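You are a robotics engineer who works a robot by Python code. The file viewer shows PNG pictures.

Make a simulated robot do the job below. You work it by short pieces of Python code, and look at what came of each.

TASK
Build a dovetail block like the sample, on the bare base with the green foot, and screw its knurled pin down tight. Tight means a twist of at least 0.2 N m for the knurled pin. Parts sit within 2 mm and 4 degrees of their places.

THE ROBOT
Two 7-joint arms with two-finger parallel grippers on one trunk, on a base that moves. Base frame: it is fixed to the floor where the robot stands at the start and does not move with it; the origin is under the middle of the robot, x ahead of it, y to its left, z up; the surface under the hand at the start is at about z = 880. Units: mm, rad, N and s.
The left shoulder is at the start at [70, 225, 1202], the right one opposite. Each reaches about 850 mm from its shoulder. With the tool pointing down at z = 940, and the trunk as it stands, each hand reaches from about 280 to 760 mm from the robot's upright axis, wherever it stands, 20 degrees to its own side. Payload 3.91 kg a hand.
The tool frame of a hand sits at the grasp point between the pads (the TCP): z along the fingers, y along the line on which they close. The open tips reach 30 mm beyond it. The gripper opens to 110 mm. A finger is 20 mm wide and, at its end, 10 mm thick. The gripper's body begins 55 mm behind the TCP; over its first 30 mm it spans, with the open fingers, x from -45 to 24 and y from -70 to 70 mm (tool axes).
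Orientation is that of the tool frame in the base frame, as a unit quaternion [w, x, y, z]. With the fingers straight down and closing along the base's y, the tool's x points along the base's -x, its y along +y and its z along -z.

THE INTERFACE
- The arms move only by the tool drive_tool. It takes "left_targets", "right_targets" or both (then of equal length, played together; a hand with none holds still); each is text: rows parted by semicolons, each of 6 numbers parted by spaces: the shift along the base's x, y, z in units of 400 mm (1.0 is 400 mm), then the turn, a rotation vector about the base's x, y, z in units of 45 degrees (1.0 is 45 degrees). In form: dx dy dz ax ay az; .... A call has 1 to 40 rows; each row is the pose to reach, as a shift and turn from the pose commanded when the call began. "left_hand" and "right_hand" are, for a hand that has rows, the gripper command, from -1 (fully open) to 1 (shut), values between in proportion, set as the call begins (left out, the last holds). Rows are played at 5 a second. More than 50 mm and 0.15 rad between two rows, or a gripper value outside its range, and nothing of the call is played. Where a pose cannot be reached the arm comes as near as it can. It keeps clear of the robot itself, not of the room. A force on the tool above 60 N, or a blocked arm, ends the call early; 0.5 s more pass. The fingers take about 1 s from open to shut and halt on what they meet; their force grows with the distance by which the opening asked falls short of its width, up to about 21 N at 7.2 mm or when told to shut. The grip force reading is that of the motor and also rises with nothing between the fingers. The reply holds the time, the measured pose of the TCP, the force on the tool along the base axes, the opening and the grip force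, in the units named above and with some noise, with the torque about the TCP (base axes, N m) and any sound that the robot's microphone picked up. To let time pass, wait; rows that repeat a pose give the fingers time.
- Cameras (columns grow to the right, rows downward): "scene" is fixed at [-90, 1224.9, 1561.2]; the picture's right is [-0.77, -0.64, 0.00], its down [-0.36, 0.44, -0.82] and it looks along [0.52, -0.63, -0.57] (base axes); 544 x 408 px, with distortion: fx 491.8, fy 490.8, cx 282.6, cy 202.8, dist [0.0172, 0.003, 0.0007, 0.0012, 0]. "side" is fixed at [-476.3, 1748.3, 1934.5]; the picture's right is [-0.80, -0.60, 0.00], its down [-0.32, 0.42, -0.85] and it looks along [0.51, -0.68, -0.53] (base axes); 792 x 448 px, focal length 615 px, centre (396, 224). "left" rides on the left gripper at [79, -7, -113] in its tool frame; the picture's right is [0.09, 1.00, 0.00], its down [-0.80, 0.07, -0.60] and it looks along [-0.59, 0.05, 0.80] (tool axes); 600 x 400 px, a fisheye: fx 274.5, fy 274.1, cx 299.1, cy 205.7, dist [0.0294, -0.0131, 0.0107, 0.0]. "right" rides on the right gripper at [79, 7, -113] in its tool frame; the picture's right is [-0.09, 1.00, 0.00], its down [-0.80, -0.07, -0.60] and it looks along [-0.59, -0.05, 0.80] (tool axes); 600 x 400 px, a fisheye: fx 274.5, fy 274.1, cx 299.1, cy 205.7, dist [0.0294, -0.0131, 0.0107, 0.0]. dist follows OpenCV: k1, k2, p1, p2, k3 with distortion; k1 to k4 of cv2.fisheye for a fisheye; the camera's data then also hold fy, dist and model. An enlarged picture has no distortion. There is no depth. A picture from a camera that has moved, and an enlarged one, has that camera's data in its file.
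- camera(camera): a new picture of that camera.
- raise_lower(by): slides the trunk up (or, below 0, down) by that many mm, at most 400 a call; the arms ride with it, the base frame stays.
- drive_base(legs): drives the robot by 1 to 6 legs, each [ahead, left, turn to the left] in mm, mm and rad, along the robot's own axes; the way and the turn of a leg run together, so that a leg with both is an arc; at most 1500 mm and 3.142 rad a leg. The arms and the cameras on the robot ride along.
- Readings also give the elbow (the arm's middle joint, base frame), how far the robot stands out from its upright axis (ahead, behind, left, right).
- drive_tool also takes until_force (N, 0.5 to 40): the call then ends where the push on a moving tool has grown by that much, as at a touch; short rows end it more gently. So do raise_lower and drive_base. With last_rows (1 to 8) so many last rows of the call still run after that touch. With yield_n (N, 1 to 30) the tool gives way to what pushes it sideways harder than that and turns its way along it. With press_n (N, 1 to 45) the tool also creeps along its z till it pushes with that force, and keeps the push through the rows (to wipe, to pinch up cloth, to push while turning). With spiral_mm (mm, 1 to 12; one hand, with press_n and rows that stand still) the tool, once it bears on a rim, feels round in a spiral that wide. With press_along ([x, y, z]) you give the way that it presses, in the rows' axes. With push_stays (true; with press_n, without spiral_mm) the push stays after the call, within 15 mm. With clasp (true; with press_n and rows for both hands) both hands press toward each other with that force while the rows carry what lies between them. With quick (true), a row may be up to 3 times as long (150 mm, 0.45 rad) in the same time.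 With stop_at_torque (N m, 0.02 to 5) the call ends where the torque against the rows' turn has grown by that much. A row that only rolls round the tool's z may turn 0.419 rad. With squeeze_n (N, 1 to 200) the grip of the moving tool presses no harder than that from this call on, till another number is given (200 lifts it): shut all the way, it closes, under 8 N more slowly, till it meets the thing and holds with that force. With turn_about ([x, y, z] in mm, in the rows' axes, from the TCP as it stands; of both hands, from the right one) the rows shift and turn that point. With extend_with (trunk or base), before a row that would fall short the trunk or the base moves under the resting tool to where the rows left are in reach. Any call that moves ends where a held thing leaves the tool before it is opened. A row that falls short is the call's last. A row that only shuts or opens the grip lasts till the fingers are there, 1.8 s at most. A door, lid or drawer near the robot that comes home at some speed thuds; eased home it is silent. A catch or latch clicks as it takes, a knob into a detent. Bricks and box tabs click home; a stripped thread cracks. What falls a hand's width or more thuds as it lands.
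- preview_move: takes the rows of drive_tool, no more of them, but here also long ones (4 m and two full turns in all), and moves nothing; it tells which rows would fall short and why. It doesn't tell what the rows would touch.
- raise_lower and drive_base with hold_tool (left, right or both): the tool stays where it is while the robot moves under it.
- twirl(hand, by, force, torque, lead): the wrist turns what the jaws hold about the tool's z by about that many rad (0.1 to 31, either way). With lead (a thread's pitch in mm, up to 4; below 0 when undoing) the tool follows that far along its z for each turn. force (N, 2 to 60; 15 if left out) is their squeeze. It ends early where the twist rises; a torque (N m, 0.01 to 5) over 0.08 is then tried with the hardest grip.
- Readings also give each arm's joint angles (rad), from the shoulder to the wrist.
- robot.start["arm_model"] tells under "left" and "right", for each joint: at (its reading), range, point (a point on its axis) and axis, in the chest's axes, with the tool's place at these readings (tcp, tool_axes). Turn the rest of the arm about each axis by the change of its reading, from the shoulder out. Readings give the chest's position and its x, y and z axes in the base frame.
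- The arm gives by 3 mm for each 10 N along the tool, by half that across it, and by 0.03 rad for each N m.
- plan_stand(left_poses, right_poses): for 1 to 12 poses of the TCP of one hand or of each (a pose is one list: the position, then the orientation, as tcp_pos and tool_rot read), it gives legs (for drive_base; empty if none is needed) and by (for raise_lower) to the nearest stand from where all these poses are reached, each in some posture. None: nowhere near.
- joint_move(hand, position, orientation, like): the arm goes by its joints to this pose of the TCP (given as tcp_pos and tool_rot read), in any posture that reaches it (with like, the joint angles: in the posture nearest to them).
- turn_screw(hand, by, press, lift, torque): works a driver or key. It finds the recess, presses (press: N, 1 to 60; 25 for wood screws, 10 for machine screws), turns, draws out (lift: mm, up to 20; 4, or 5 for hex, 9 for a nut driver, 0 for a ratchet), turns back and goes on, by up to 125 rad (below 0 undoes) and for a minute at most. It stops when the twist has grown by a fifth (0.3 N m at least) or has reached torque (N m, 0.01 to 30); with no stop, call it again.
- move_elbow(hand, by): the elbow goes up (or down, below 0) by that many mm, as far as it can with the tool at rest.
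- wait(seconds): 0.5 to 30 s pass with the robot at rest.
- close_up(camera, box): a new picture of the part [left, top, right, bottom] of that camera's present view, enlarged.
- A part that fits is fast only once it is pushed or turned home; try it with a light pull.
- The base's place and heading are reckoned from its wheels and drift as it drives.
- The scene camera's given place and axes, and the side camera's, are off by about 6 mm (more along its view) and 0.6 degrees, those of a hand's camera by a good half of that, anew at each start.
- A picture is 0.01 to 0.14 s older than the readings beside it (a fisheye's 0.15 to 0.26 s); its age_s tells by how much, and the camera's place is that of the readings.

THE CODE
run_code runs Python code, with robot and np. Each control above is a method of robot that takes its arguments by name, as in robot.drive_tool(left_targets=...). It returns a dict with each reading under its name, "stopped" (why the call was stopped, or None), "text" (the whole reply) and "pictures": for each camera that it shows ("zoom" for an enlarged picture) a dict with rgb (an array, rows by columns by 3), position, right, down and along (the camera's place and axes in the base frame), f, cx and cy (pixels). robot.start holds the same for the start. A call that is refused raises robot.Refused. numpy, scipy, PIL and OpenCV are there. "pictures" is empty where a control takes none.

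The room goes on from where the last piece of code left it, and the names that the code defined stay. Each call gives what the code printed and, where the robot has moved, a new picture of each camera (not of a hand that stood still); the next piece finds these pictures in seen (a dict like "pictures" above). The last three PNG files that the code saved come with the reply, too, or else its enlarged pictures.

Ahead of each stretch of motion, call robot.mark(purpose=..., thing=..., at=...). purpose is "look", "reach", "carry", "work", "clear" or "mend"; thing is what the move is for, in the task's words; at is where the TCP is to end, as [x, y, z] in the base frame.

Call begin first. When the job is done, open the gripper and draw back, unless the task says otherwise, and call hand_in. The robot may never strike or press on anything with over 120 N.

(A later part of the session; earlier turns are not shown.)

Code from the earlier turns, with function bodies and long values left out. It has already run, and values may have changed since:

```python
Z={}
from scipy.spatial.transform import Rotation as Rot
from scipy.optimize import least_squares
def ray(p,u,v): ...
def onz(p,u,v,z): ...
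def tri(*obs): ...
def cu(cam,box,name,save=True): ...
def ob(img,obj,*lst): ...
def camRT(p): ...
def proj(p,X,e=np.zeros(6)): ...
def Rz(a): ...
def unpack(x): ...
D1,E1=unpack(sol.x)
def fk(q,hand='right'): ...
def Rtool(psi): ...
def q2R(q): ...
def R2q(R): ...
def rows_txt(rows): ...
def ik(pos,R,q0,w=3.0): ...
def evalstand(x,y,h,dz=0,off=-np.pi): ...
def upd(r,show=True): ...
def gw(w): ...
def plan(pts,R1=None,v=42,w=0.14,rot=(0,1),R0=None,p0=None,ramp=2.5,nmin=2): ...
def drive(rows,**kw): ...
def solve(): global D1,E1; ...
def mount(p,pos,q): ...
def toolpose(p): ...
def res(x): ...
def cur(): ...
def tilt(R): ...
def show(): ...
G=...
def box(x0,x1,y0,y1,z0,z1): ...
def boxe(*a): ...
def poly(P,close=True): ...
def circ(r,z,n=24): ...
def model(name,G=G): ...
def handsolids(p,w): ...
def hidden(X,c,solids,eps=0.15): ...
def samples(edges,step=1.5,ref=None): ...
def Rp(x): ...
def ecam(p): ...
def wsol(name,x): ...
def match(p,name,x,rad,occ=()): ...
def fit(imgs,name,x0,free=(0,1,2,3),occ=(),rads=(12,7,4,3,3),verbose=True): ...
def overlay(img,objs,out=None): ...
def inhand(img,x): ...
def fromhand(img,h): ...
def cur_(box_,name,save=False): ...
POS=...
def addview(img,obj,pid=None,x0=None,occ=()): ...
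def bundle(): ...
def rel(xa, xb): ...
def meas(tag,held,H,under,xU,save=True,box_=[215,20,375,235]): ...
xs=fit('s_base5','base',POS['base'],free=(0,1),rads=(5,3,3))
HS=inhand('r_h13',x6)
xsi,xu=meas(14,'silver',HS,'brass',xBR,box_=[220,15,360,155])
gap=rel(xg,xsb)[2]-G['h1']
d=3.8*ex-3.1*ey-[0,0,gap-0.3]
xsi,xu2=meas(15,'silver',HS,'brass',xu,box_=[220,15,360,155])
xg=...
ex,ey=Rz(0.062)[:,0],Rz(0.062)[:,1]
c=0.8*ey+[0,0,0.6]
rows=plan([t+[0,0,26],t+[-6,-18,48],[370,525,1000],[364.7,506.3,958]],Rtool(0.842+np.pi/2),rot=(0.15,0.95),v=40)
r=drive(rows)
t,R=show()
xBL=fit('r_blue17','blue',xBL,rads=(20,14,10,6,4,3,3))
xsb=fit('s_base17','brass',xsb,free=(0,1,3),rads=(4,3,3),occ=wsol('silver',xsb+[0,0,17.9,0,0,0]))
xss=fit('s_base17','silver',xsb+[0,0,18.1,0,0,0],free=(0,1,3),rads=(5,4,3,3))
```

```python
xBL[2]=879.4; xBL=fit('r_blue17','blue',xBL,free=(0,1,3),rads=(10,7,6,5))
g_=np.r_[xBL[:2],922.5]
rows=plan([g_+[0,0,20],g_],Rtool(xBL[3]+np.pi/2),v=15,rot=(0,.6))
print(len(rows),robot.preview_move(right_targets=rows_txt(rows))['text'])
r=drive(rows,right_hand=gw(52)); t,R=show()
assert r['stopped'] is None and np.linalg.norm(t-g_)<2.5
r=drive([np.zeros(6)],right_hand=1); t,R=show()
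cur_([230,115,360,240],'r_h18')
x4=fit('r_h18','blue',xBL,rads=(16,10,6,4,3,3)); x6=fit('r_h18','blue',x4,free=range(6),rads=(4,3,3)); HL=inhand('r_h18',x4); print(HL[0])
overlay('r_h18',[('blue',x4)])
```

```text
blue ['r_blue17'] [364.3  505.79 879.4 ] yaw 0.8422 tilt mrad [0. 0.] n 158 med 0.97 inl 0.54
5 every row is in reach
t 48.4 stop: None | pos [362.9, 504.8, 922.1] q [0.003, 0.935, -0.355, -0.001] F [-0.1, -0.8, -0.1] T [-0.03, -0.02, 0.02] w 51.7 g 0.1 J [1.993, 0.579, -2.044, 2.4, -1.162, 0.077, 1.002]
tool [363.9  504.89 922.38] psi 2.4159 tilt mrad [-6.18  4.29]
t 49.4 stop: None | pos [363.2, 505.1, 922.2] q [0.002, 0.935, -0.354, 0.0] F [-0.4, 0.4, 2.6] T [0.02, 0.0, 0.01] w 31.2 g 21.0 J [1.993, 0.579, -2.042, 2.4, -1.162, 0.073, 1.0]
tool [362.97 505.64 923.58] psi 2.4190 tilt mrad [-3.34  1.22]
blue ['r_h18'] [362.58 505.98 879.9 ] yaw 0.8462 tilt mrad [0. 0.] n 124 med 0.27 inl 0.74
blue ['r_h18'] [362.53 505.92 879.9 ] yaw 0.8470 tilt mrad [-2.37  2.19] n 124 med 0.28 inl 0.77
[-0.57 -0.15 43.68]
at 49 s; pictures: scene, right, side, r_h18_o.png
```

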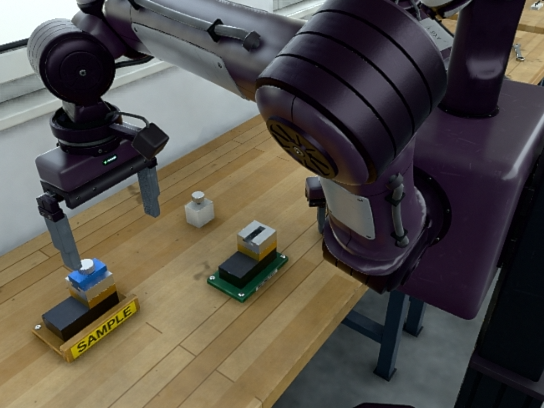

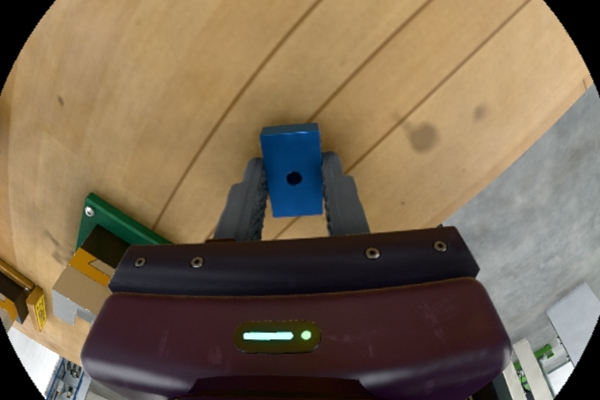

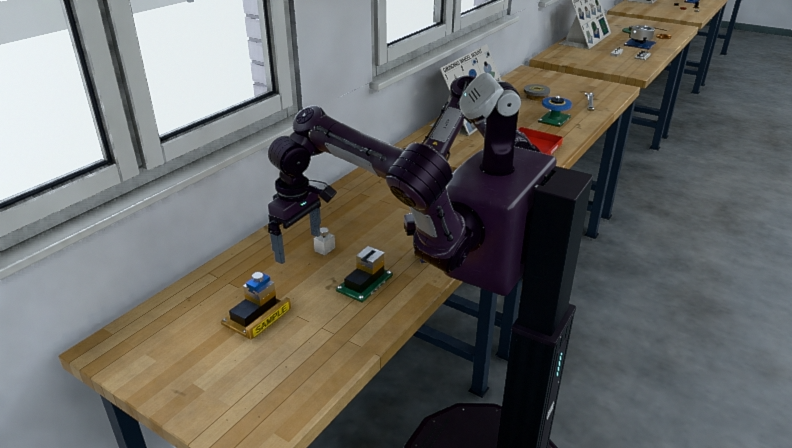

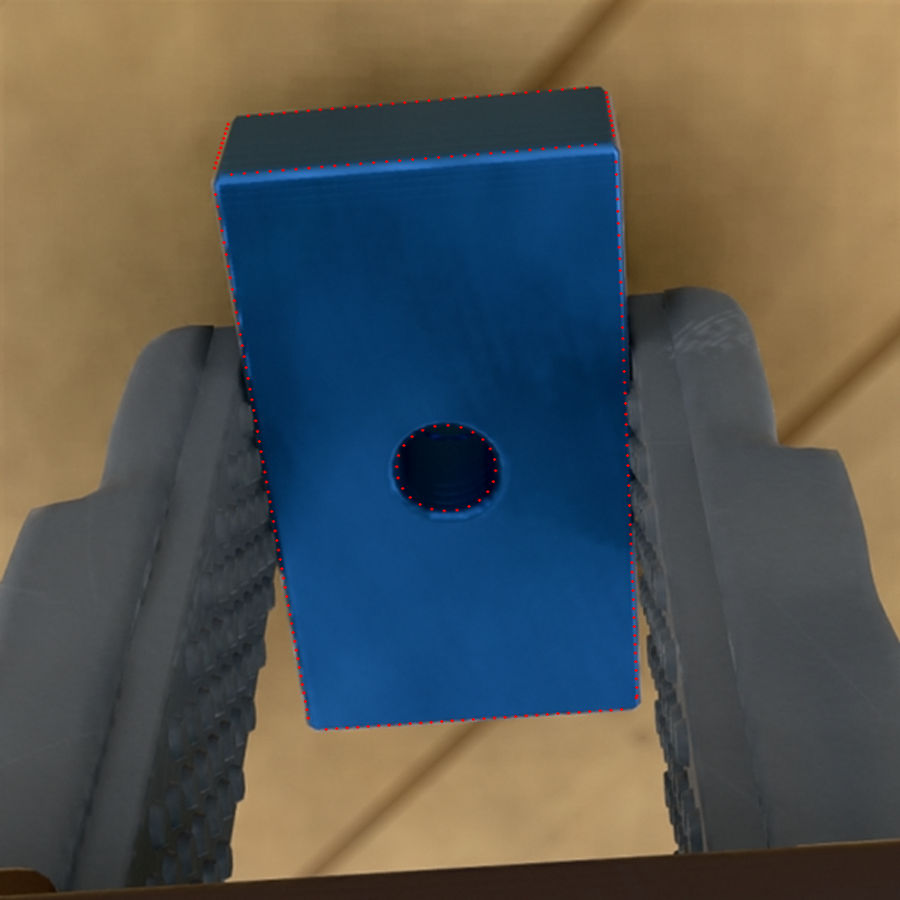

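```python
xSI=np.array([424.1,680.3,939.5,0.061,0,0]); ex,ey=Rz(xSI[3])[:,0],Rz(xSI[3])[:,1]
goal=xSI[:3]+54*ey; goal[2]=1008
robot.mark(purpose='carry',thing='blue T-piece of the dovetail block',at=[421,731,996.6])
rows=plan([t+[0,0,25],[378,545,1005],[408,630,1030],[421,705,1028],goal],Rtool(xSI[3]+np.pi/2),rot=(0.1,0.9),v=38)
print(len(rows),robot.preview_move(right_targets=rows_txt(rows))['text'])
r=drive(rows); t,R=show()
xbl,xu=meas(19,'blue',HL,'silver',xSI,box_=[215,15,365,160])
cu('scene',[215,195,305,270],'s_base19')
rl=rel(xbl,xu)
xg=fit('s_base19','blue',np.r_[xss[:3]+Rz(xss[3])@rl[:3],xss[3]+rl[3]/1000,0,0],free=(1,2),rads=(8,6,4,3,3)); print(rel(xg,xss))
fit('s_base19','blue',xg,free=(1,2,4,5),rads=(3,3))
cu('left',[60,65,170,150],'l_base19');
```

```text
11 every row is in reach
t 52.0 stop: None | pos [420.6, 735.6, 1005.7] q [-0.001, 0.729, -0.685, 0.0] F [0.4, -0.4, -0.4] T [0.02, 0.01, -0.01] w 31.2 g 20.6 J [2.091, -0.112, -1.834, 1.637, -1.206, 0.489, 1.808]
tool [ 421.32  734.94 1006.85] psi 1.6312 tilt mrad [ 0.63 -0.89]
blue ['r_h19'] [421.47 734.93 963.84] yaw 0.0533 tilt mrad [-10.26 -11.4 ] n 122 med 0.38 inl 0.89
 in hand [ 0.05 -0.1  43.01] [ 6.53 12.77  5.04]
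silver ['r_u19'] [423.67 681.29 937.84] yaw 0.0577 tilt mrad [0. 0.] n 197 med 0.17 inl 0.87
 rel [ 0.9  53.68 26.   -4.37]
blue ['s_base19'] [422.41 734.68 962.98] yaw 0.0574 tilt mrad [0. 0.] n 165 med 0.32 inl 0.92
[ 1.   55.25 23.17 -4.37]
blue ['s_base19'] [422.41 734.51 963.12] yaw 0.0574 tilt mrad [-8.01 -5.36] n 164 med 0.25 inl 0.9
at 52 s; pictures: scene, right, side, r_u19_o.png, s_base19.png, l_base19.png
```

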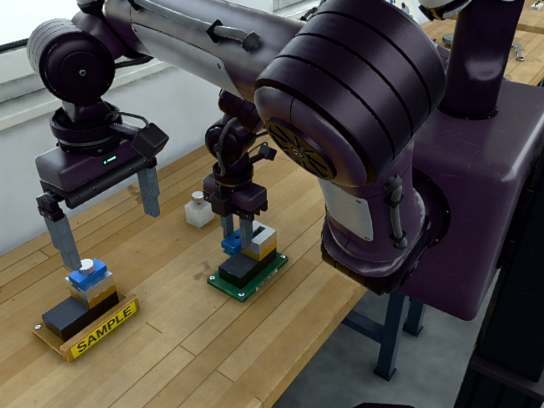

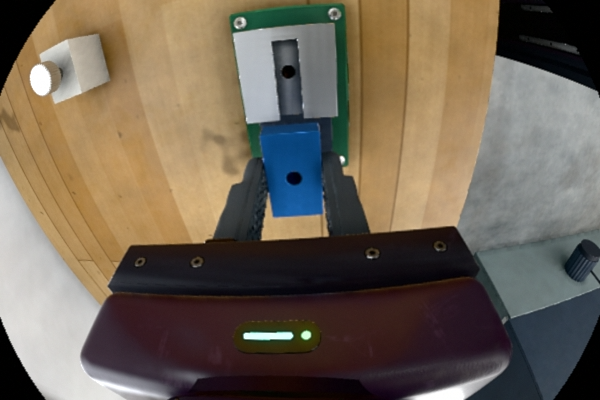

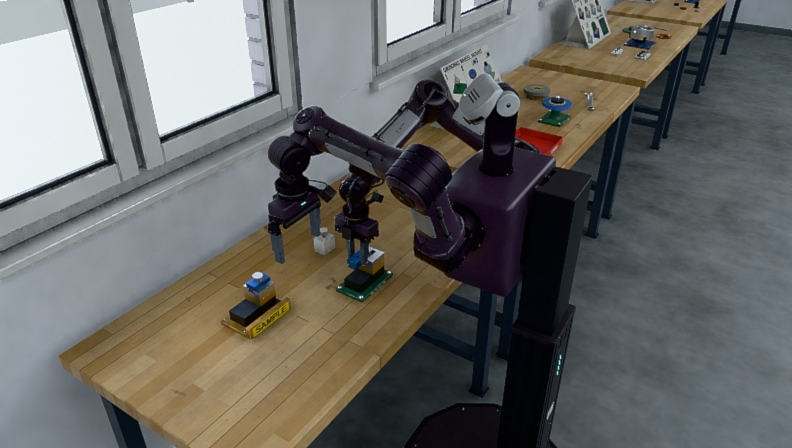

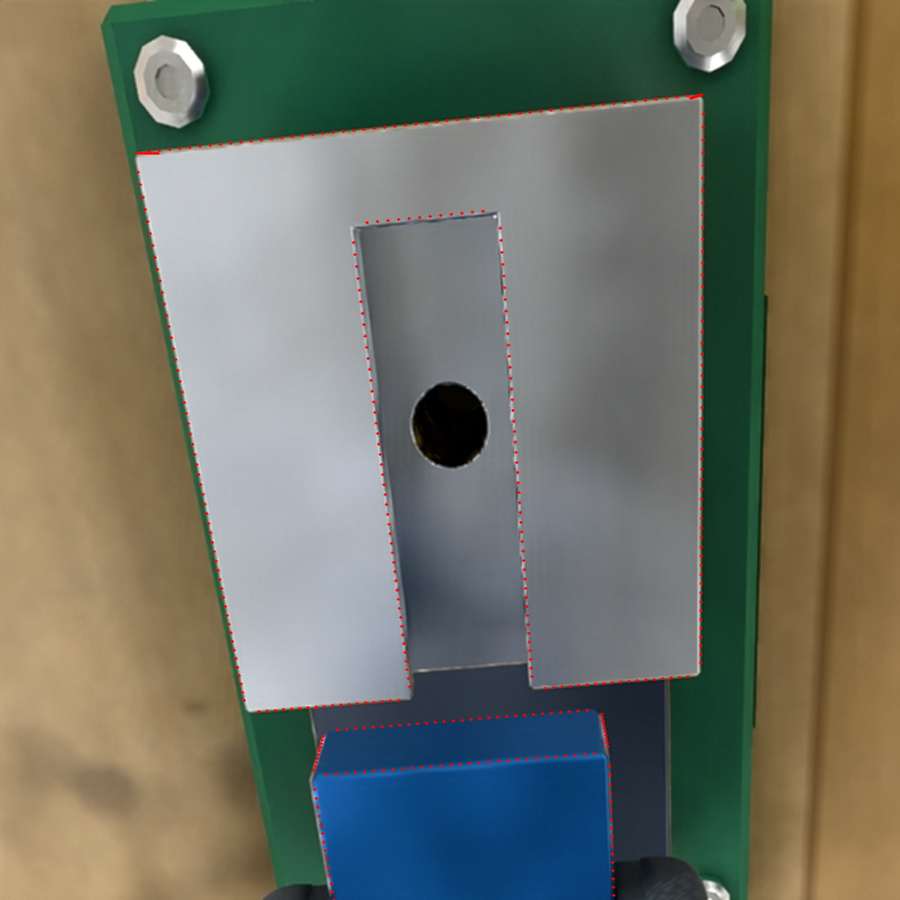

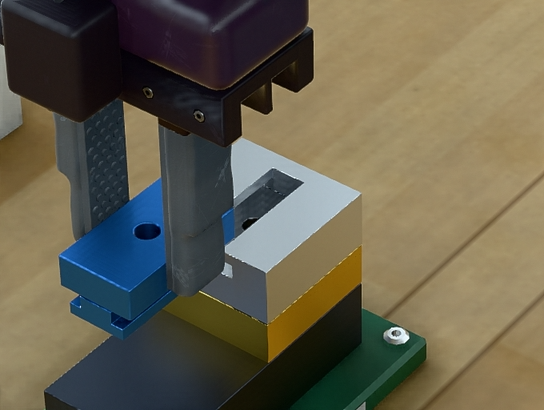

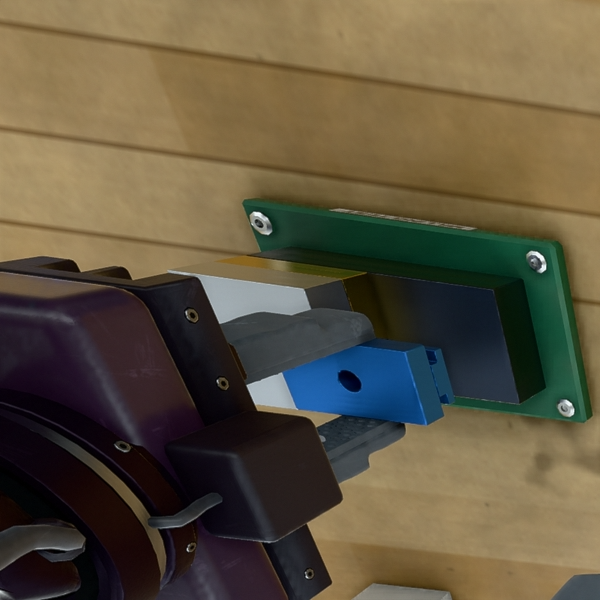

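```python
d=-0.9*ex-4.0*ey-[0,0,9.7]
r=drive([np.r_[d*k,0.003*k,0.002*k,0.0] for k in (.3,.65,.88,1)],until_force=6); show()
xbl,xu2=meas(20,'blue',HL,'silver',xu,box_=[215,15,365,160])
cu('scene',[215,195,305,270],'s_base20')
rl=rel(xbl,xu2)
xg=fit('s_base20','blue',np.r_[xss[:3]+Rz(xss[3])@[rl[0],rl[1],13.6],xss[3],0,0],free=(1,2),rads=(8,6,4,3,3)); print(rel(xg,xss))
cur_([250,95,330,160],'r_m20',True);
```

```text
t 53.2 stop: None | pos [421.3, 731.9, 995.1] q [0.001, 0.726, -0.688, -0.001] F [0.7, 0.2, -1.2] T [0.01, 0.04, 0.02] w 31.2 g 20.7 J [2.07, -0.103, -1.845, 1.651, -1.199, 0.466, 1.82]
tool [421.86 731.11 996.91] psi 1.6223 tilt mrad [ 1.44 -0.26]
blue ['r_h20'] [422.07 731.37 953.61] yaw 0.0432 tilt mrad [ -4.78 -14.59] n 123 med 0.38 inl 0.87
 in hand [-0.18 -0.21 43.31] [10.69  8.19  6.25]
silver ['r_u20'] [424.62 679.9  939.77] yaw 0.0573 tilt mrad [0. 0.] n 237 med 0.26 inl 0.89
 rel [  0.4   51.53  13.84 -14.09]
blue ['s_base20'] [422.04 730.71 953.5 ] yaw 0.0618 tilt mrad [0. 0.] n 168 med 0.31 inl 0.94
[ 0.39 51.31 13.69  0.  ]
at 53 s; pictures: scene, right, side, r_u20_o.png, s_base20.png, r_m20.png
```

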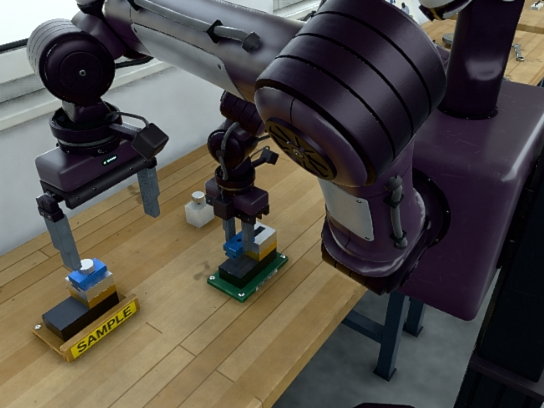

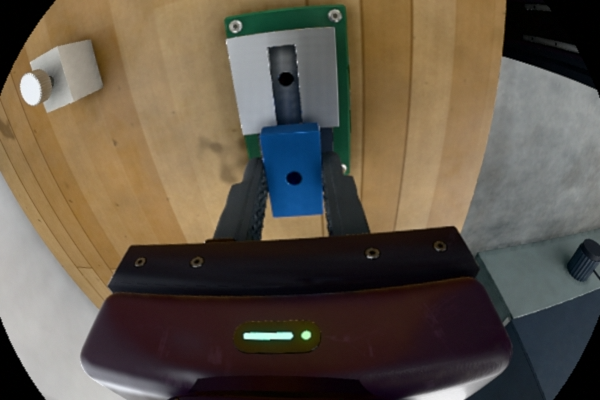

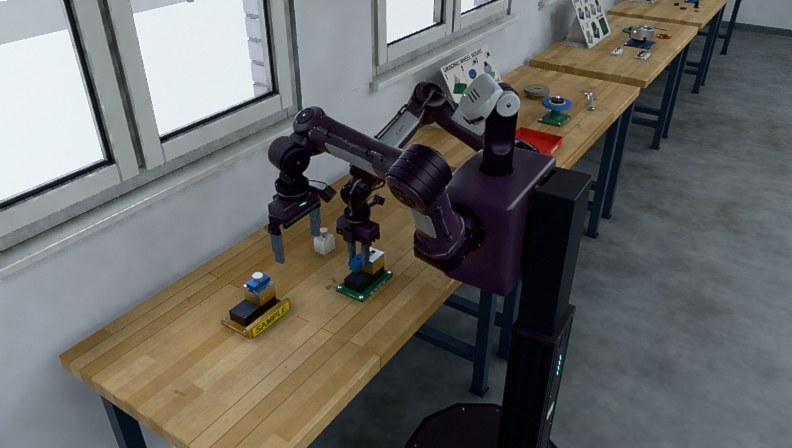

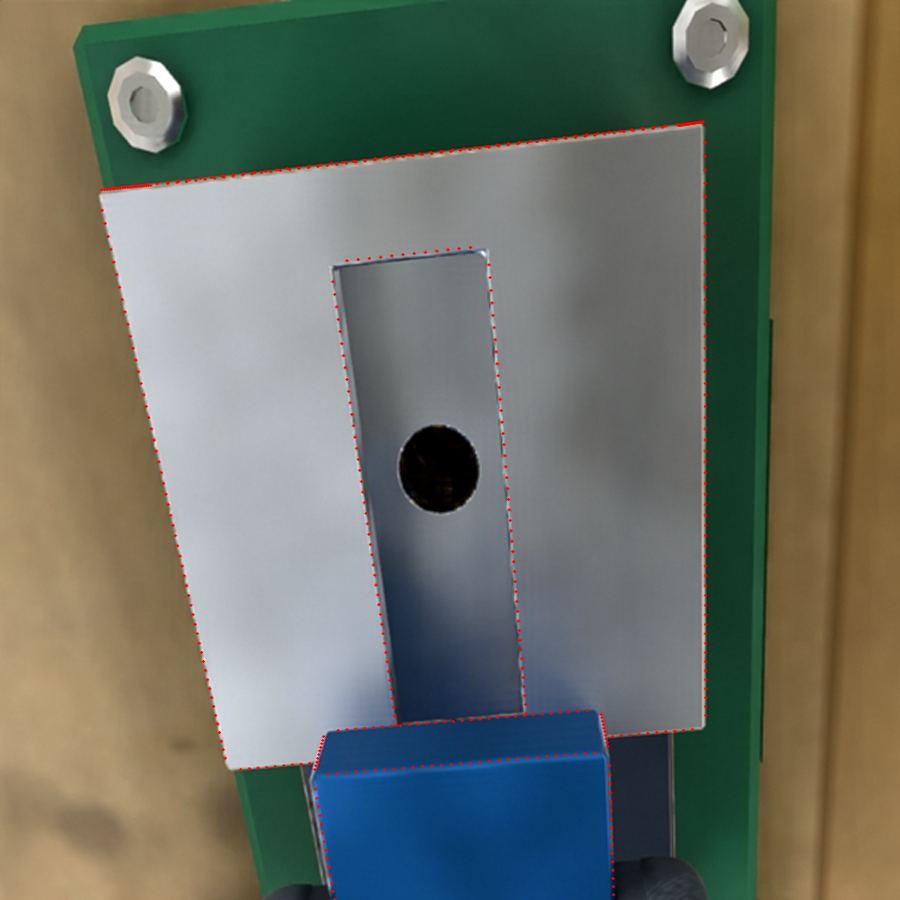

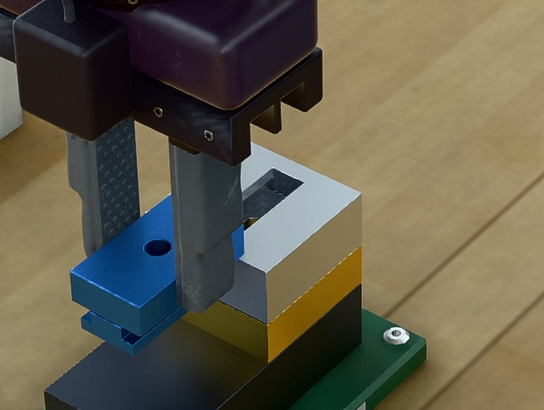

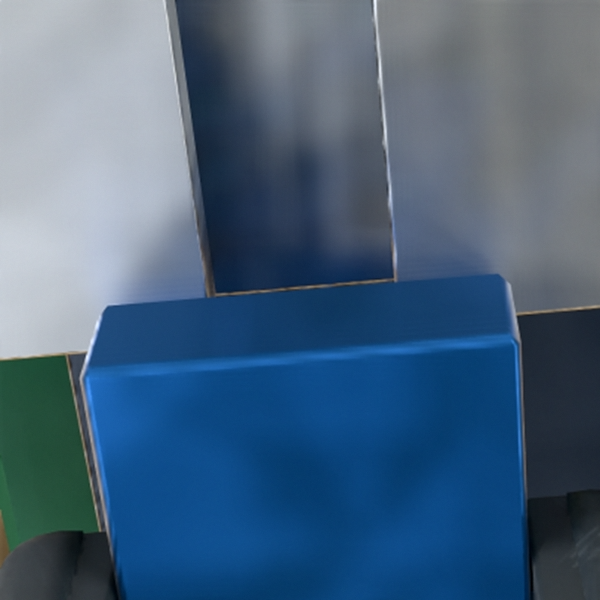

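```python
ex,ey=Rz(0.059)[:,0],Rz(0.059)[:,1]
robot.mark(purpose='work',thing='blue T-piece of the dovetail block',at=[424.6,679.9,996.7])
c=-0.2*ex+[0,0,-0.15]
rows=[np.r_[c-ey*s_,0.001,0.002,0.009] for s_ in (0.8,2,3.4,5,6.8,9,12,16,21,26,31,36,41,45,48,50.2,51.8,53.2,54.4)]
r=drive(rows,until_force=12); t,R=show()
print('rel by hand',rel(fromhand((t,R),HL),xu2))
cur_([210,70,385,245],'r_h21',True)
cu('scene',[215,195,305,270],'s_base21');
```

```text
t 57.3 stop: None | pos [424.4, 679.8, 996.9] q [-0.001, 0.729, -0.685, -0.004] F [-0.6, 2.3, 2.6] T [-0.02, -0.08, 0.0] w 31.2 g 20.9 J [2.07, 0.079, -1.847, 1.831, -1.203, 0.419, 1.799]
tool [425.24 678.41 996.62] psi 1.6313 tilt mrad [6.59 4.21]
rel by hand [ 0.51 -0.65 13.18  1.18]
at 57 s; pictures: scene, right, side, r_h21.png, s_base21.png
```

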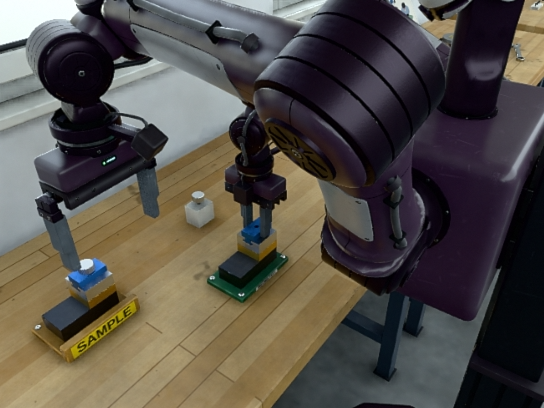

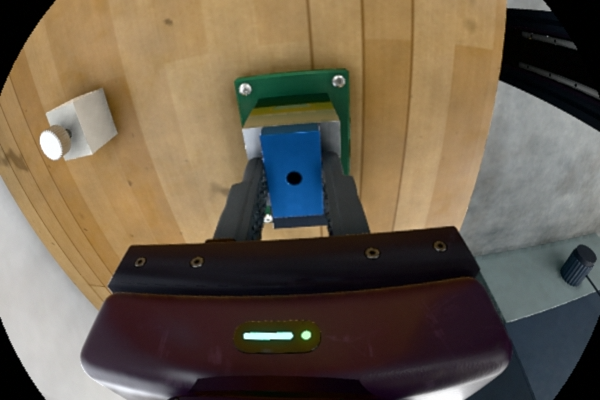

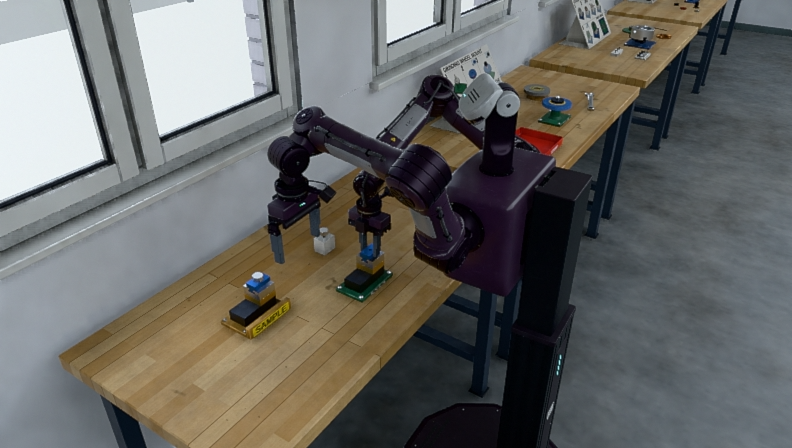

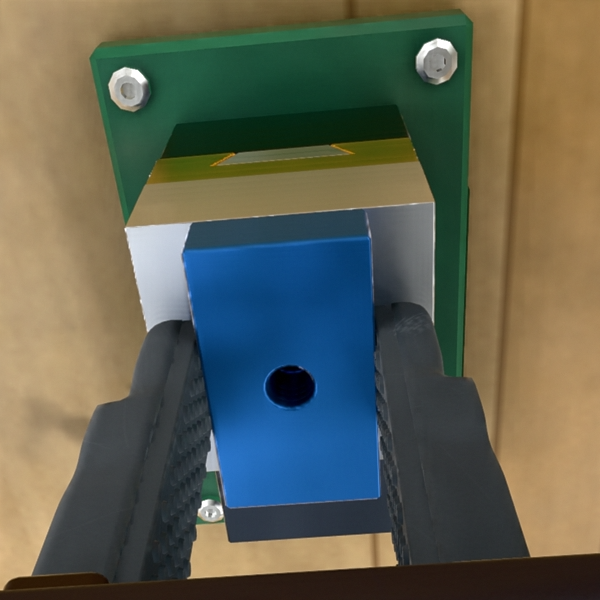

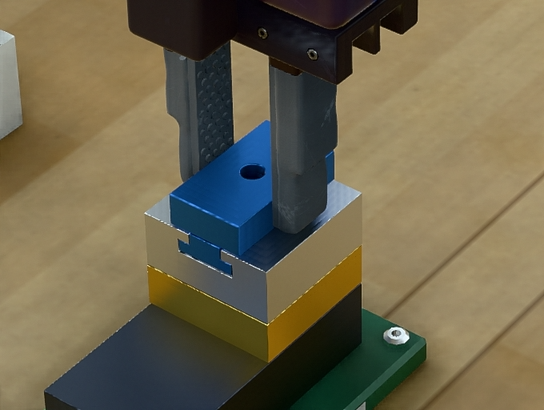

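```python
xg=fit('s_base21','blue',np.r_[xss[:3]+[0,0,13.5],xss[3],0,0],free=(0,1),rads=(6,4,3,3)); print('blue on silver',rel(xg,xss),'on base',rel(xg,xs))
cur_([30,80,125,170],'r_pin21')
xH=fit('r_pin21','hold',[624.5,652.5,880,.06,0,0],rads=(16,12,7,4,3,3))
assert abs(rel(xg,xss)[1])<0.6
robot.mark(purpose='clear',thing='blue T-piece of the dovetail block',at=[425,678,1025])
r=drive([np.zeros(6)],right_hand=gw(54)); t,R=show()
assert r['right_width']>48
robot.mark(purpose='reach',thing='knurled pin',at=[624.5,652.5,968.6])
rows=plan([t+[0,0,18],t+[15,-2,36],[600,655,1022],[624.5,652.5,995]],Rtool(0.06+np.pi),rot=(0.1,0.97),v=40,w=0.148)
print(len(rows),robot.preview_move(right_targets=rows_txt(rows+[rows[-1]-[0,0,27,0,0,0],rows[-1]+[0,0,70,0,0,0]]))['text'])
r=drive(rows); t,R=show()
cur_([235,90,350,205],'r_pin22')
xH=fit('r_pin22','hold',[624.5,652.5,880,.06,0,0],rads=(24,16,12,7,4,3,3))
overlay('r_pin22',[('hold',xH)])
cu('scene',[215,195,305,270],'s_base22'); cu('left',[60,65,170,150],'l_base22');
```

```text
blue ['s_base21'] [425.66 678.49 953.31] yaw 0.0618 tilt mrad [0. 0.] n 167 med 0.32 inl 0.89
blue on silver [ 0.78 -1.04 13.5   0.  ] on base [ 1.16 -1.22 73.1   0.3 ]
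hold ['r_pin21'] [624.83 651.12 880.57] yaw 0.0573 tilt mrad [0. 0.] n 216 med 0.12 inl 0.87
Traceback (most recent call last):
  File "code37", line 5, in <module>
    assert abs(rel(xg,xss)[1])<0.6
           ^^^^^^^^^^^^^^^^^^^^^^^
AssertionError
at 57 s; pictures: 175_zoom.png
```

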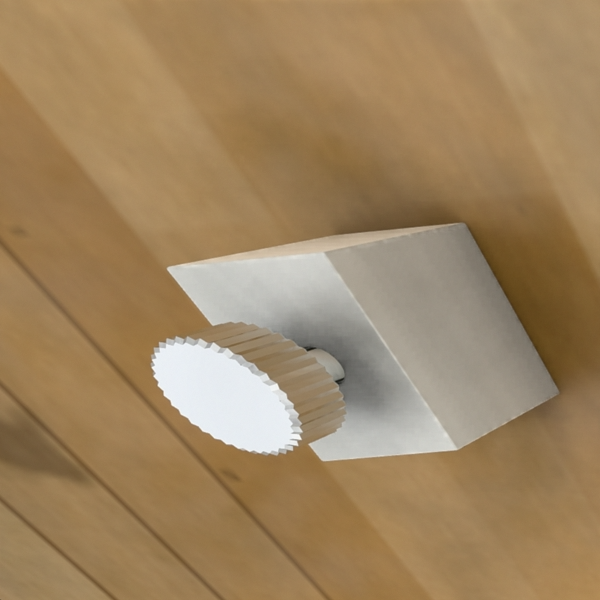

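```python
xb_=fit('r_h21','blue',fromhand('r_h21',HL),rads=(7,4,3,3))
xs_=fit('r_h21','silver',xu2,occ=wsol('blue',xb_)+wsol('brass',xu2-[0,0,18.2,0,0,0]),rads=(9,6,4,3,3)); print(rel(xb_,xs_))
cur_([235,85,350,150],'r_m21',True)
cu('scene',[232,215,282,262],'s_base21z')
xss2=fit('s_base21z','silver',xss,free=(0,1,3),rads=(6,4,3,3),occ=wsol('blue',xg)); print('silver on base',rel(xss2,xs))
xg2=fit('s_base21z','blue',np.r_[xss2[:3]+[0,0,14.2],xss2[3],0,0],free=(1,2),rads=(8,6,4,3,3)); print(rel(xg2,xss2))
xsa=np.r_[D1['samp_x'],D1['samp_y'],D1['zt']+59.6,D1['samp_a'],0,0]
x1=fit('s_sample2','silver',xsa,free=(0,1,3),rads=(6,4,3,3),occ=wsol('blue',xsa+[0,0,13.5,0,0,0])); x2=fit('s_sample2','blue',x1+[0,0,13.5,0,0,0],free=(0,1),rads=(6,4,3,3)); print('sample',rel(x2,x1))
```

```text
blue ['r_h21'] [425.12 679.2  953.22] yaw 0.0590 tilt mrad [8.08 0.97] n 123 med 0.26 inl 0.87
silver ['r_h21'] [424.82 678.72 940.23] yaw 0.0568 tilt mrad [0. 0.] n 118 med 0.24 inl 0.99
[ 0.33  0.46 12.98  2.29]
silver ['s_base21z'] [424.57 679.49 939.81] yaw 0.0614 tilt mrad [0. 0.] n 205 med 0.35 inl 0.8
silver on base [ 0.12 -0.15 59.6  -0.03]
blue ['s_base21z'] [424.57 679.43 954.49] yaw 0.0614 tilt mrad [0. 0.] n 165 med 0.4 inl 0.8
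[-0.   -0.07 14.68  0.  ]
silver ['s_sample2'] [566.07 956.92 939.81] yaw 0.0621 tilt mrad [0. 0.] n 171 med 0.3 inl 0.93
blue ['s_sample2'] [566.83 956.47 953.31] yaw 0.0621 tilt mrad [0. 0.] n 175 med 0.49 inl 0.83
sample [ 0.73 -0.5  13.5   0.  ]
at 57 s; pictures: r_m21.png, s_base21z.png
```

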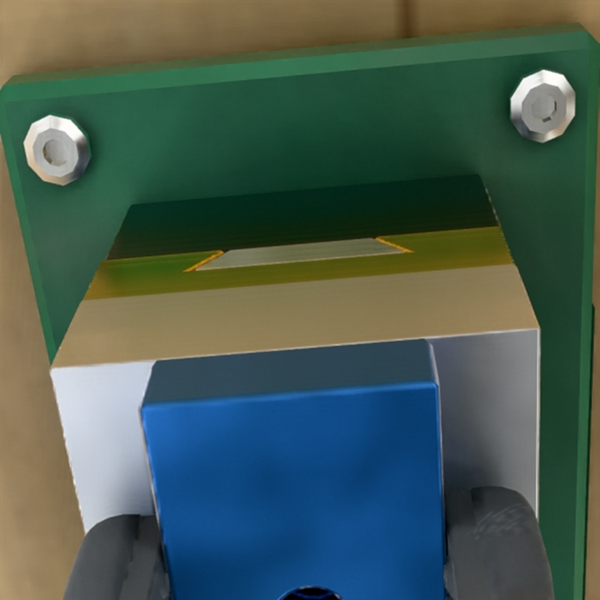

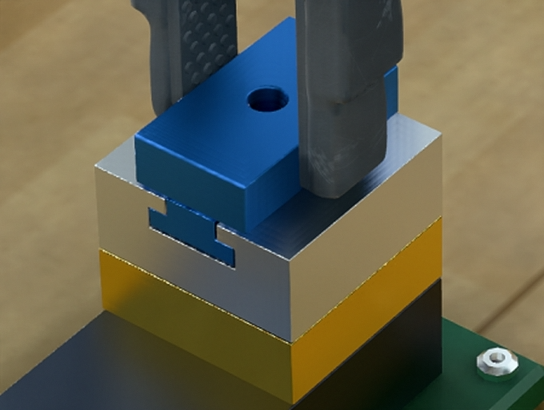

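```python
robot.mark(purpose='clear',thing='blue T-piece of the dovetail block',at=[425,678,1025])
r=drive([np.zeros(6)],right_hand=gw(54)); t,R=show()
assert r['right_width']>48
robot.mark(purpose='reach',thing='knurled pin',at=[624.7,651.8,968.6])
rows=plan([t+[0,0,18],t+[15,-2,36],[600,655,1022],[624.7,652.8,995]],Rtool(0.06+np.pi),rot=(0.1,0.97),v=40,w=0.148)
pv=robot.preview_move(right_targets=rows_txt(rows+[rows[-1]-[0,0,27,0,0,0],rows[-1]+[0,0,70,0,0,0]]))['text']; print(len(rows),pv)
assert 'every row' in pv
r=drive(rows); t,R=show()
cur_([235,90,350,205],'r_pin22')
xH=fit('r_pin22','hold',[624.7,651.8,880,.06,0,0],rads=(24,16,12,7,4,3,3))
overlay('r_pin22',[('hold',xH)])
cu('scene',[215,195,305,270],'s_base22'); cu('left',[60,65,170,150],'l_base22');
```

```text
t 58.6 stop: None | pos [423.8, 678.1, 998.1] q [-0.001, 0.728, -0.685, -0.004] F [0.2, 0.1, -0.3] T [-0.04, -0.01, 0.01] w 54.2 g 0.0 J [2.07, 0.077, -1.847, 1.829, -1.204, 0.422, 1.798]
tool [424.89 678.05 997.07] psi 1.6324 tilt mrad [6.01 6.54]
14 every row is in reach
t 61.8 stop: None | pos [623.8, 650.2, 993.1] q [-0.001, 0.999, 0.034, -0.003] F [-0.2, 0.2, -0.6] T [0.0, -0.02, 0.01] w 54.2 g 0.1 J [2.072, -0.103, -2.307, 1.143, -1.023, 0.771, -0.265]
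tool [623.39 649.89 993.51] psi -3.0741 tilt mrad [1.2  6.43]
hold ['r_pin22'] [625.15 650.24 879.89] yaw 0.0569 tilt mrad [0. 0.] n 174 med 0.28 inl 1.0
at 62 s; pictures: scene, right, side, r_pin22_o.png, s_base22.png, l_base22.png
```

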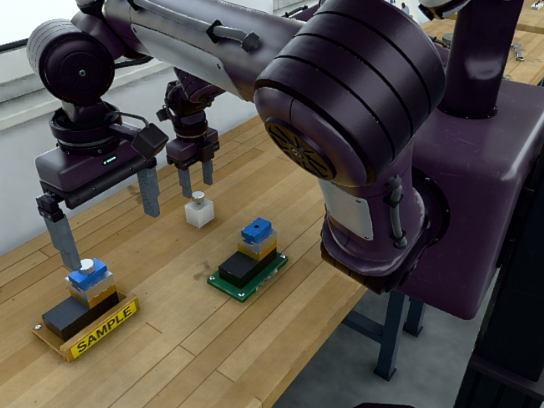

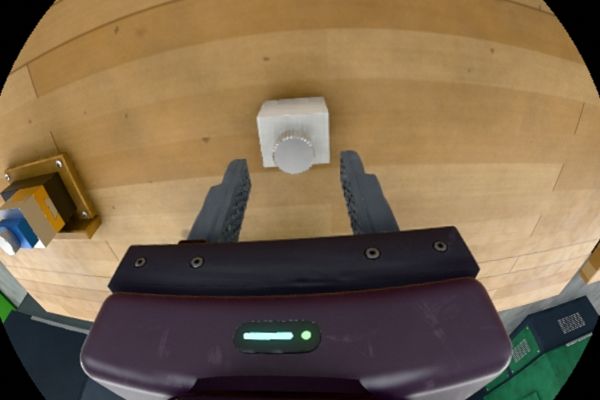

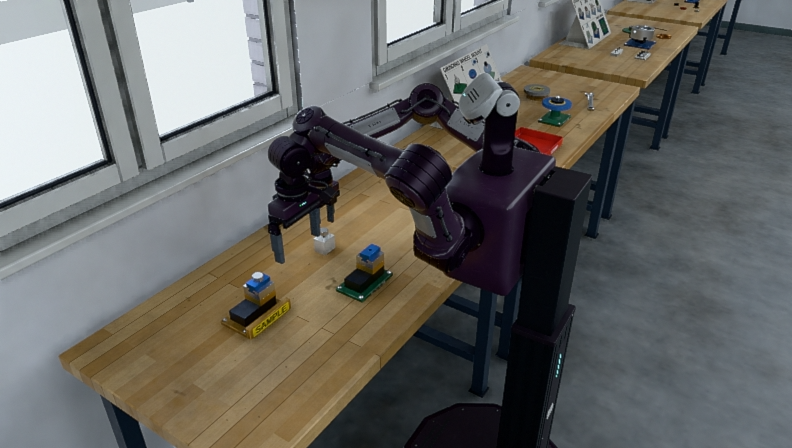

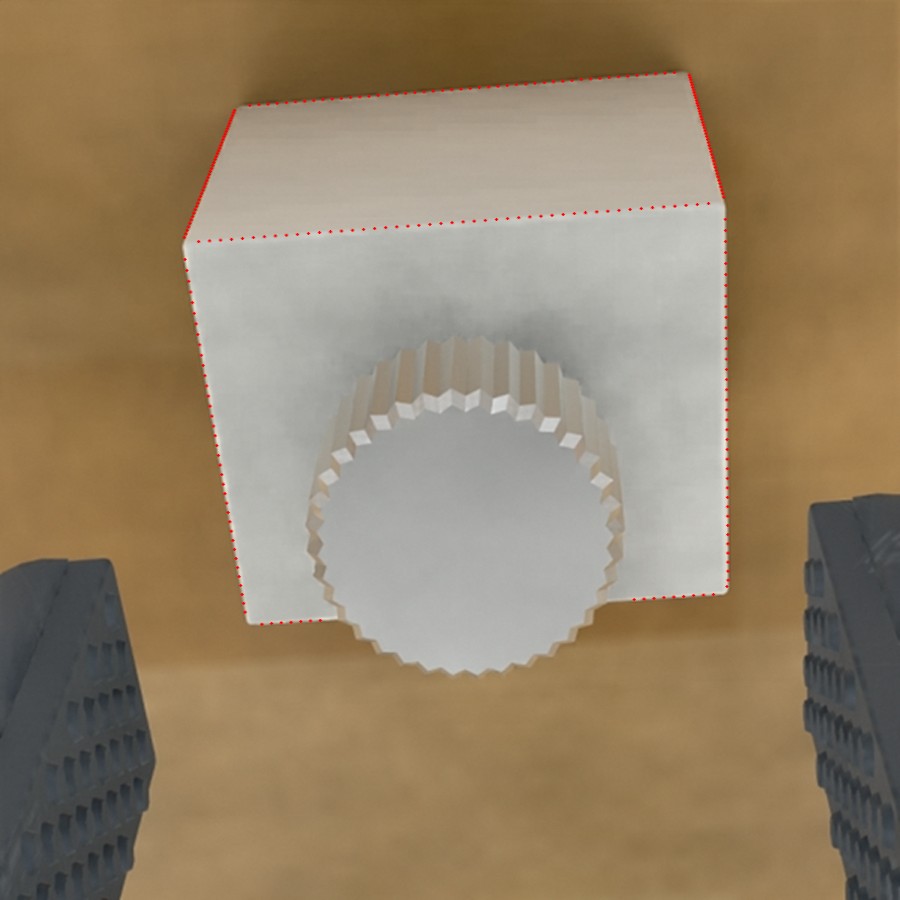

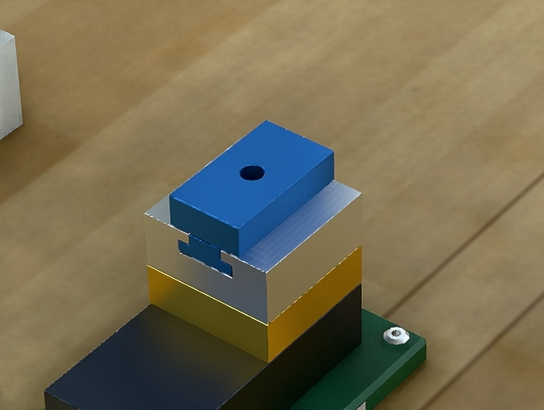

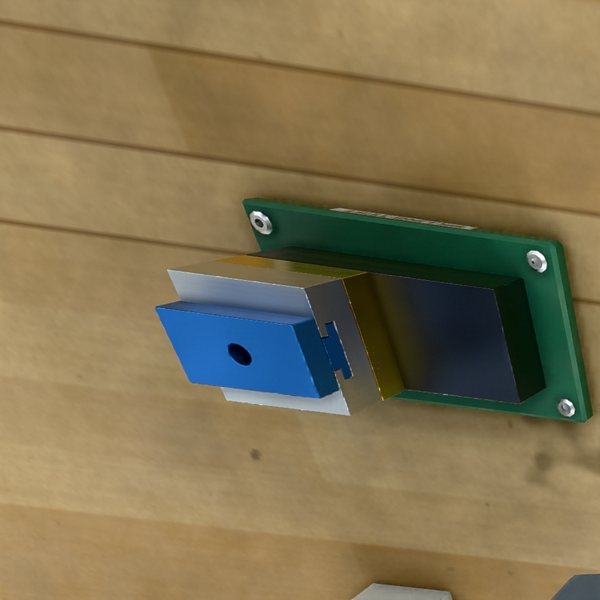

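```python
def cray(p,u,v):
    e=ecam(p); R,t=camRT(p); t=t+R@e[:3]; R=R@Rot.from_rotvec(e[3:]).as_matrix()
    d=R@[(u-p['cx'])/p['f'],(v-p['cy'])/p['f'],1]; return t,d/np.linalg.norm(d)
def conz(img,u,v,z):
    o,d=cray(Z[img],u,v); return o+d*(z-o[2])/d[2]
def circle(img,pts,z,k=1.0):
    P=np.array([conz(img,(u+.5)/k-.5,(v+.5)/k-.5,z)[:2] for u,v in pts])
    s=least_squares(lambda x:np.linalg.norm(P-x[:2],axis=1)-x[2],np.r_[P.mean(0),10]); return s.x
print(circle('r_pin22',[(321,530),(610,525),(465,410),(468,672),(365,447),(565,447),(360,630),(575,630)],949.5,1.5))
print(circle('r_pin22',[(306,524),(624,524),(470,389),(472,677),(350,430),(585,434)],948.6,1.5))
print(circle('r_pin22',[(485,335),(430,339),(378,360),(338,401),(537,351),(580,383),(597,406)],935.6,1.5))
print(circle('s_pin',[(197,84),(308,79),(252,52),(254,114)],948.8), POS['hold'])
cu('scene',[160,165,240,232],'s_pin22');
```

```text
[624.53 650.23  12.56]
[624.87 650.28  13.87]
[624.43 650.38  13.89]
[627.06 650.26  14.13] [625.33 651.61 880.21   0.06   0.     0.  ]
at 62 s; pictures: s_pin22.png
```

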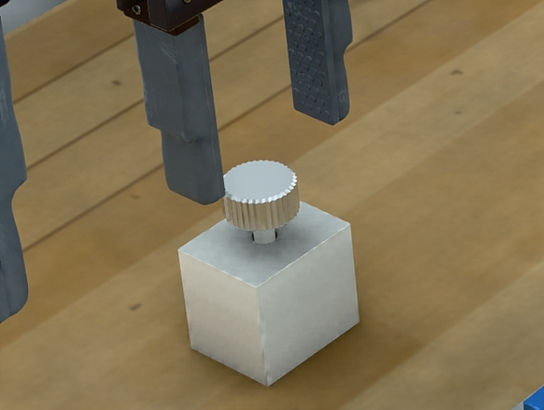

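```python
g_=np.array([625.1,650.25,969.5])
r=drive(plan([g_+[0,0,12],g_],Rtool(0.06+np.pi),v=12,rot=(0,.6)),right_hand=gw(44)); t,R=show()
cur_([235,105,350,220],'r_pin23')
xH=fit('r_pin23','hold',xH,rads=(12,7,4,3,3)); err=np.r_[xH[:2],943.5]-(t+R[:,2]*26); print('err',err)
assert np.linalg.norm(err)<2.5
rv=Rot.from_matrix(Rtool(tilt(R)[0])@R.T).as_rotvec()
r=drive([np.r_[(xH[:2]-t[:2])*0.8,0,rv*0.6]]*5,right_hand=1); t,R=show()
cur_([235,105,350,220],'r_pin24',True)
xH=fit('r_pin24','hold',xH,rads=(12,7,4,3,3))
```

```text
t 63.2 stop: None | pos [624.7, 651.9, 970.0] q [0.001, 1.0, 0.03, 0.002] F [-0.4, -0.2, -0.4] T [0.03, 0.01, 0.0] w 44.5 g 0.1 J [2.002, -0.098, -2.269, 1.119, -1.058, 0.691, -0.284]
tool [625.42 651.66 970.03] psi -3.0839 tilt mrad [-0.59 -3.4 ]
hold ['r_pin23'] [625.56 651.68 879.95] yaw 0.0579 tilt mrad [0. 0.] n 157 med 0.34 inl 0.81
err [ 0.05  0.04 -0.53]
t 64.2 stop: None | pos [625.1, 651.7, 969.5] q [-0.001, 1.0, 0.03, 0.003] F [0.4, -0.1, 0.7] T [-0.06, 0.02, 0.01] w 26.6 g 21.5 J [2.0, -0.094, -2.267, 1.124, -1.056, 0.684, -0.283]
tool [625.36 651.81 968.96] psi -3.0826 tilt mrad [ 2.49 -8.19]
hold ['r_pin24'] [625.25 651.94 878.46] yaw 0.0578 tilt mrad [0. 0.] n 134 med 0.28 inl 0.93
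at 64 s; pictures: scene, right, side, r_pin24.png
```

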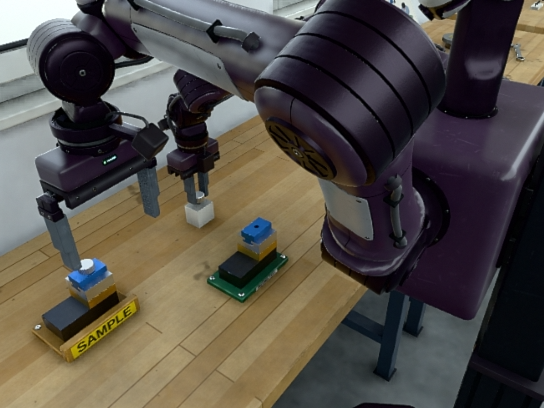

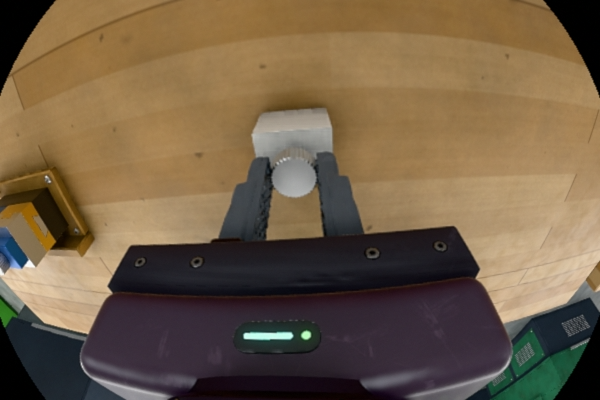

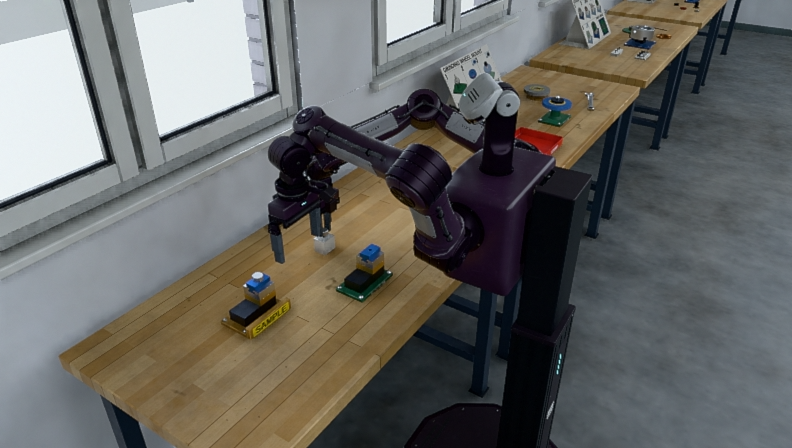

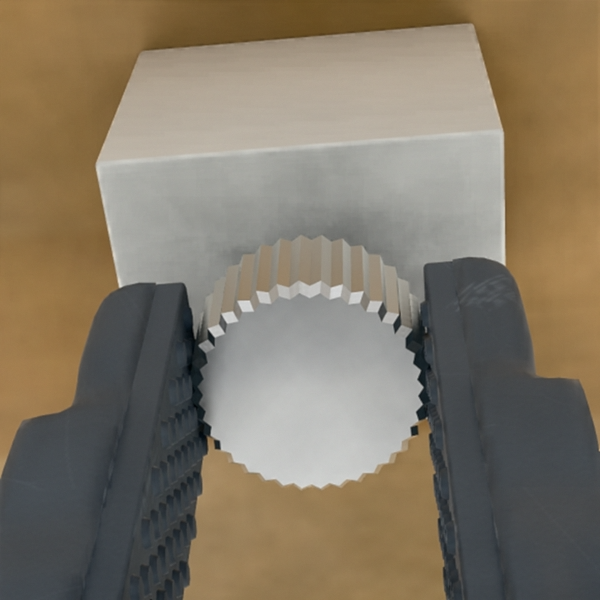

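```python
robot.mark(purpose='carry',thing='knurled pin',at=[424.7,679.5,1016])
r=drive([np.r_[0,0,z,0,0,0] for z in (3,8,13,18,23,28,33,38,43,48,53)],until_force=6); t,R=show()
cur_([235,90,350,220],'r_pin25')
xH2=fit('r_pin25','hold',np.r_[xH[:2],879.8,xH[3:]],rads=(12,7,4,3,3))
cu('scene',[165,150,235,230],'s_pin25')
assert r['stopped'] is None and abs(xH2[2]-880)<4
goal=np.array([424.7,679.5,1075])
rows=plan([t+[-12,2,22],[540,664,1080],[445,677,1082],goal],v=38)
r=drive(rows); t,R=show()
cur_([235,85,350,205],'r_pin26',True)
cu('scene',[225,170,290,250],'s_pin26')
```

```text
t 66.8 stop: None | pos [626.1, 651.6, 1023.2] q [-0.001, 1.0, 0.03, 0.004] F [-0.8, 0.8, -0.7] T [-0.04, 0.03, -0.01] w 26.6 g 20.8 J [2.098, -0.099, -2.255, 1.107, -1.121, 0.78, -0.326]
tool [ 627.33  651.18 1023.24] psi -3.0813 tilt mrad [ 2.21 -9.77]
hold ['r_pin25'] [626.56 651.08 882.12] yaw 0.0590 tilt mrad [0. 0.] n 169 med 0.26 inl 1.0
t 69.0 stop: None | pos [423.0, 680.2, 1074.5] q [-0.001, 1.0, 0.03, 0.004] F [0.9, -0.3, -1.1] T [0.0, -0.04, -0.01] w 26.6 g 20.8 J [2.274, 0.084, -1.805, 1.808, -1.223, 0.628, 0.222]
tool [ 423.01  679.84 1074.02] psi -3.0821 tilt mrad [ 1.36 -8.68]
at 69 s; pictures: scene, right, side, s_pin25.png, r_pin26.png, s_pin26.png
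```

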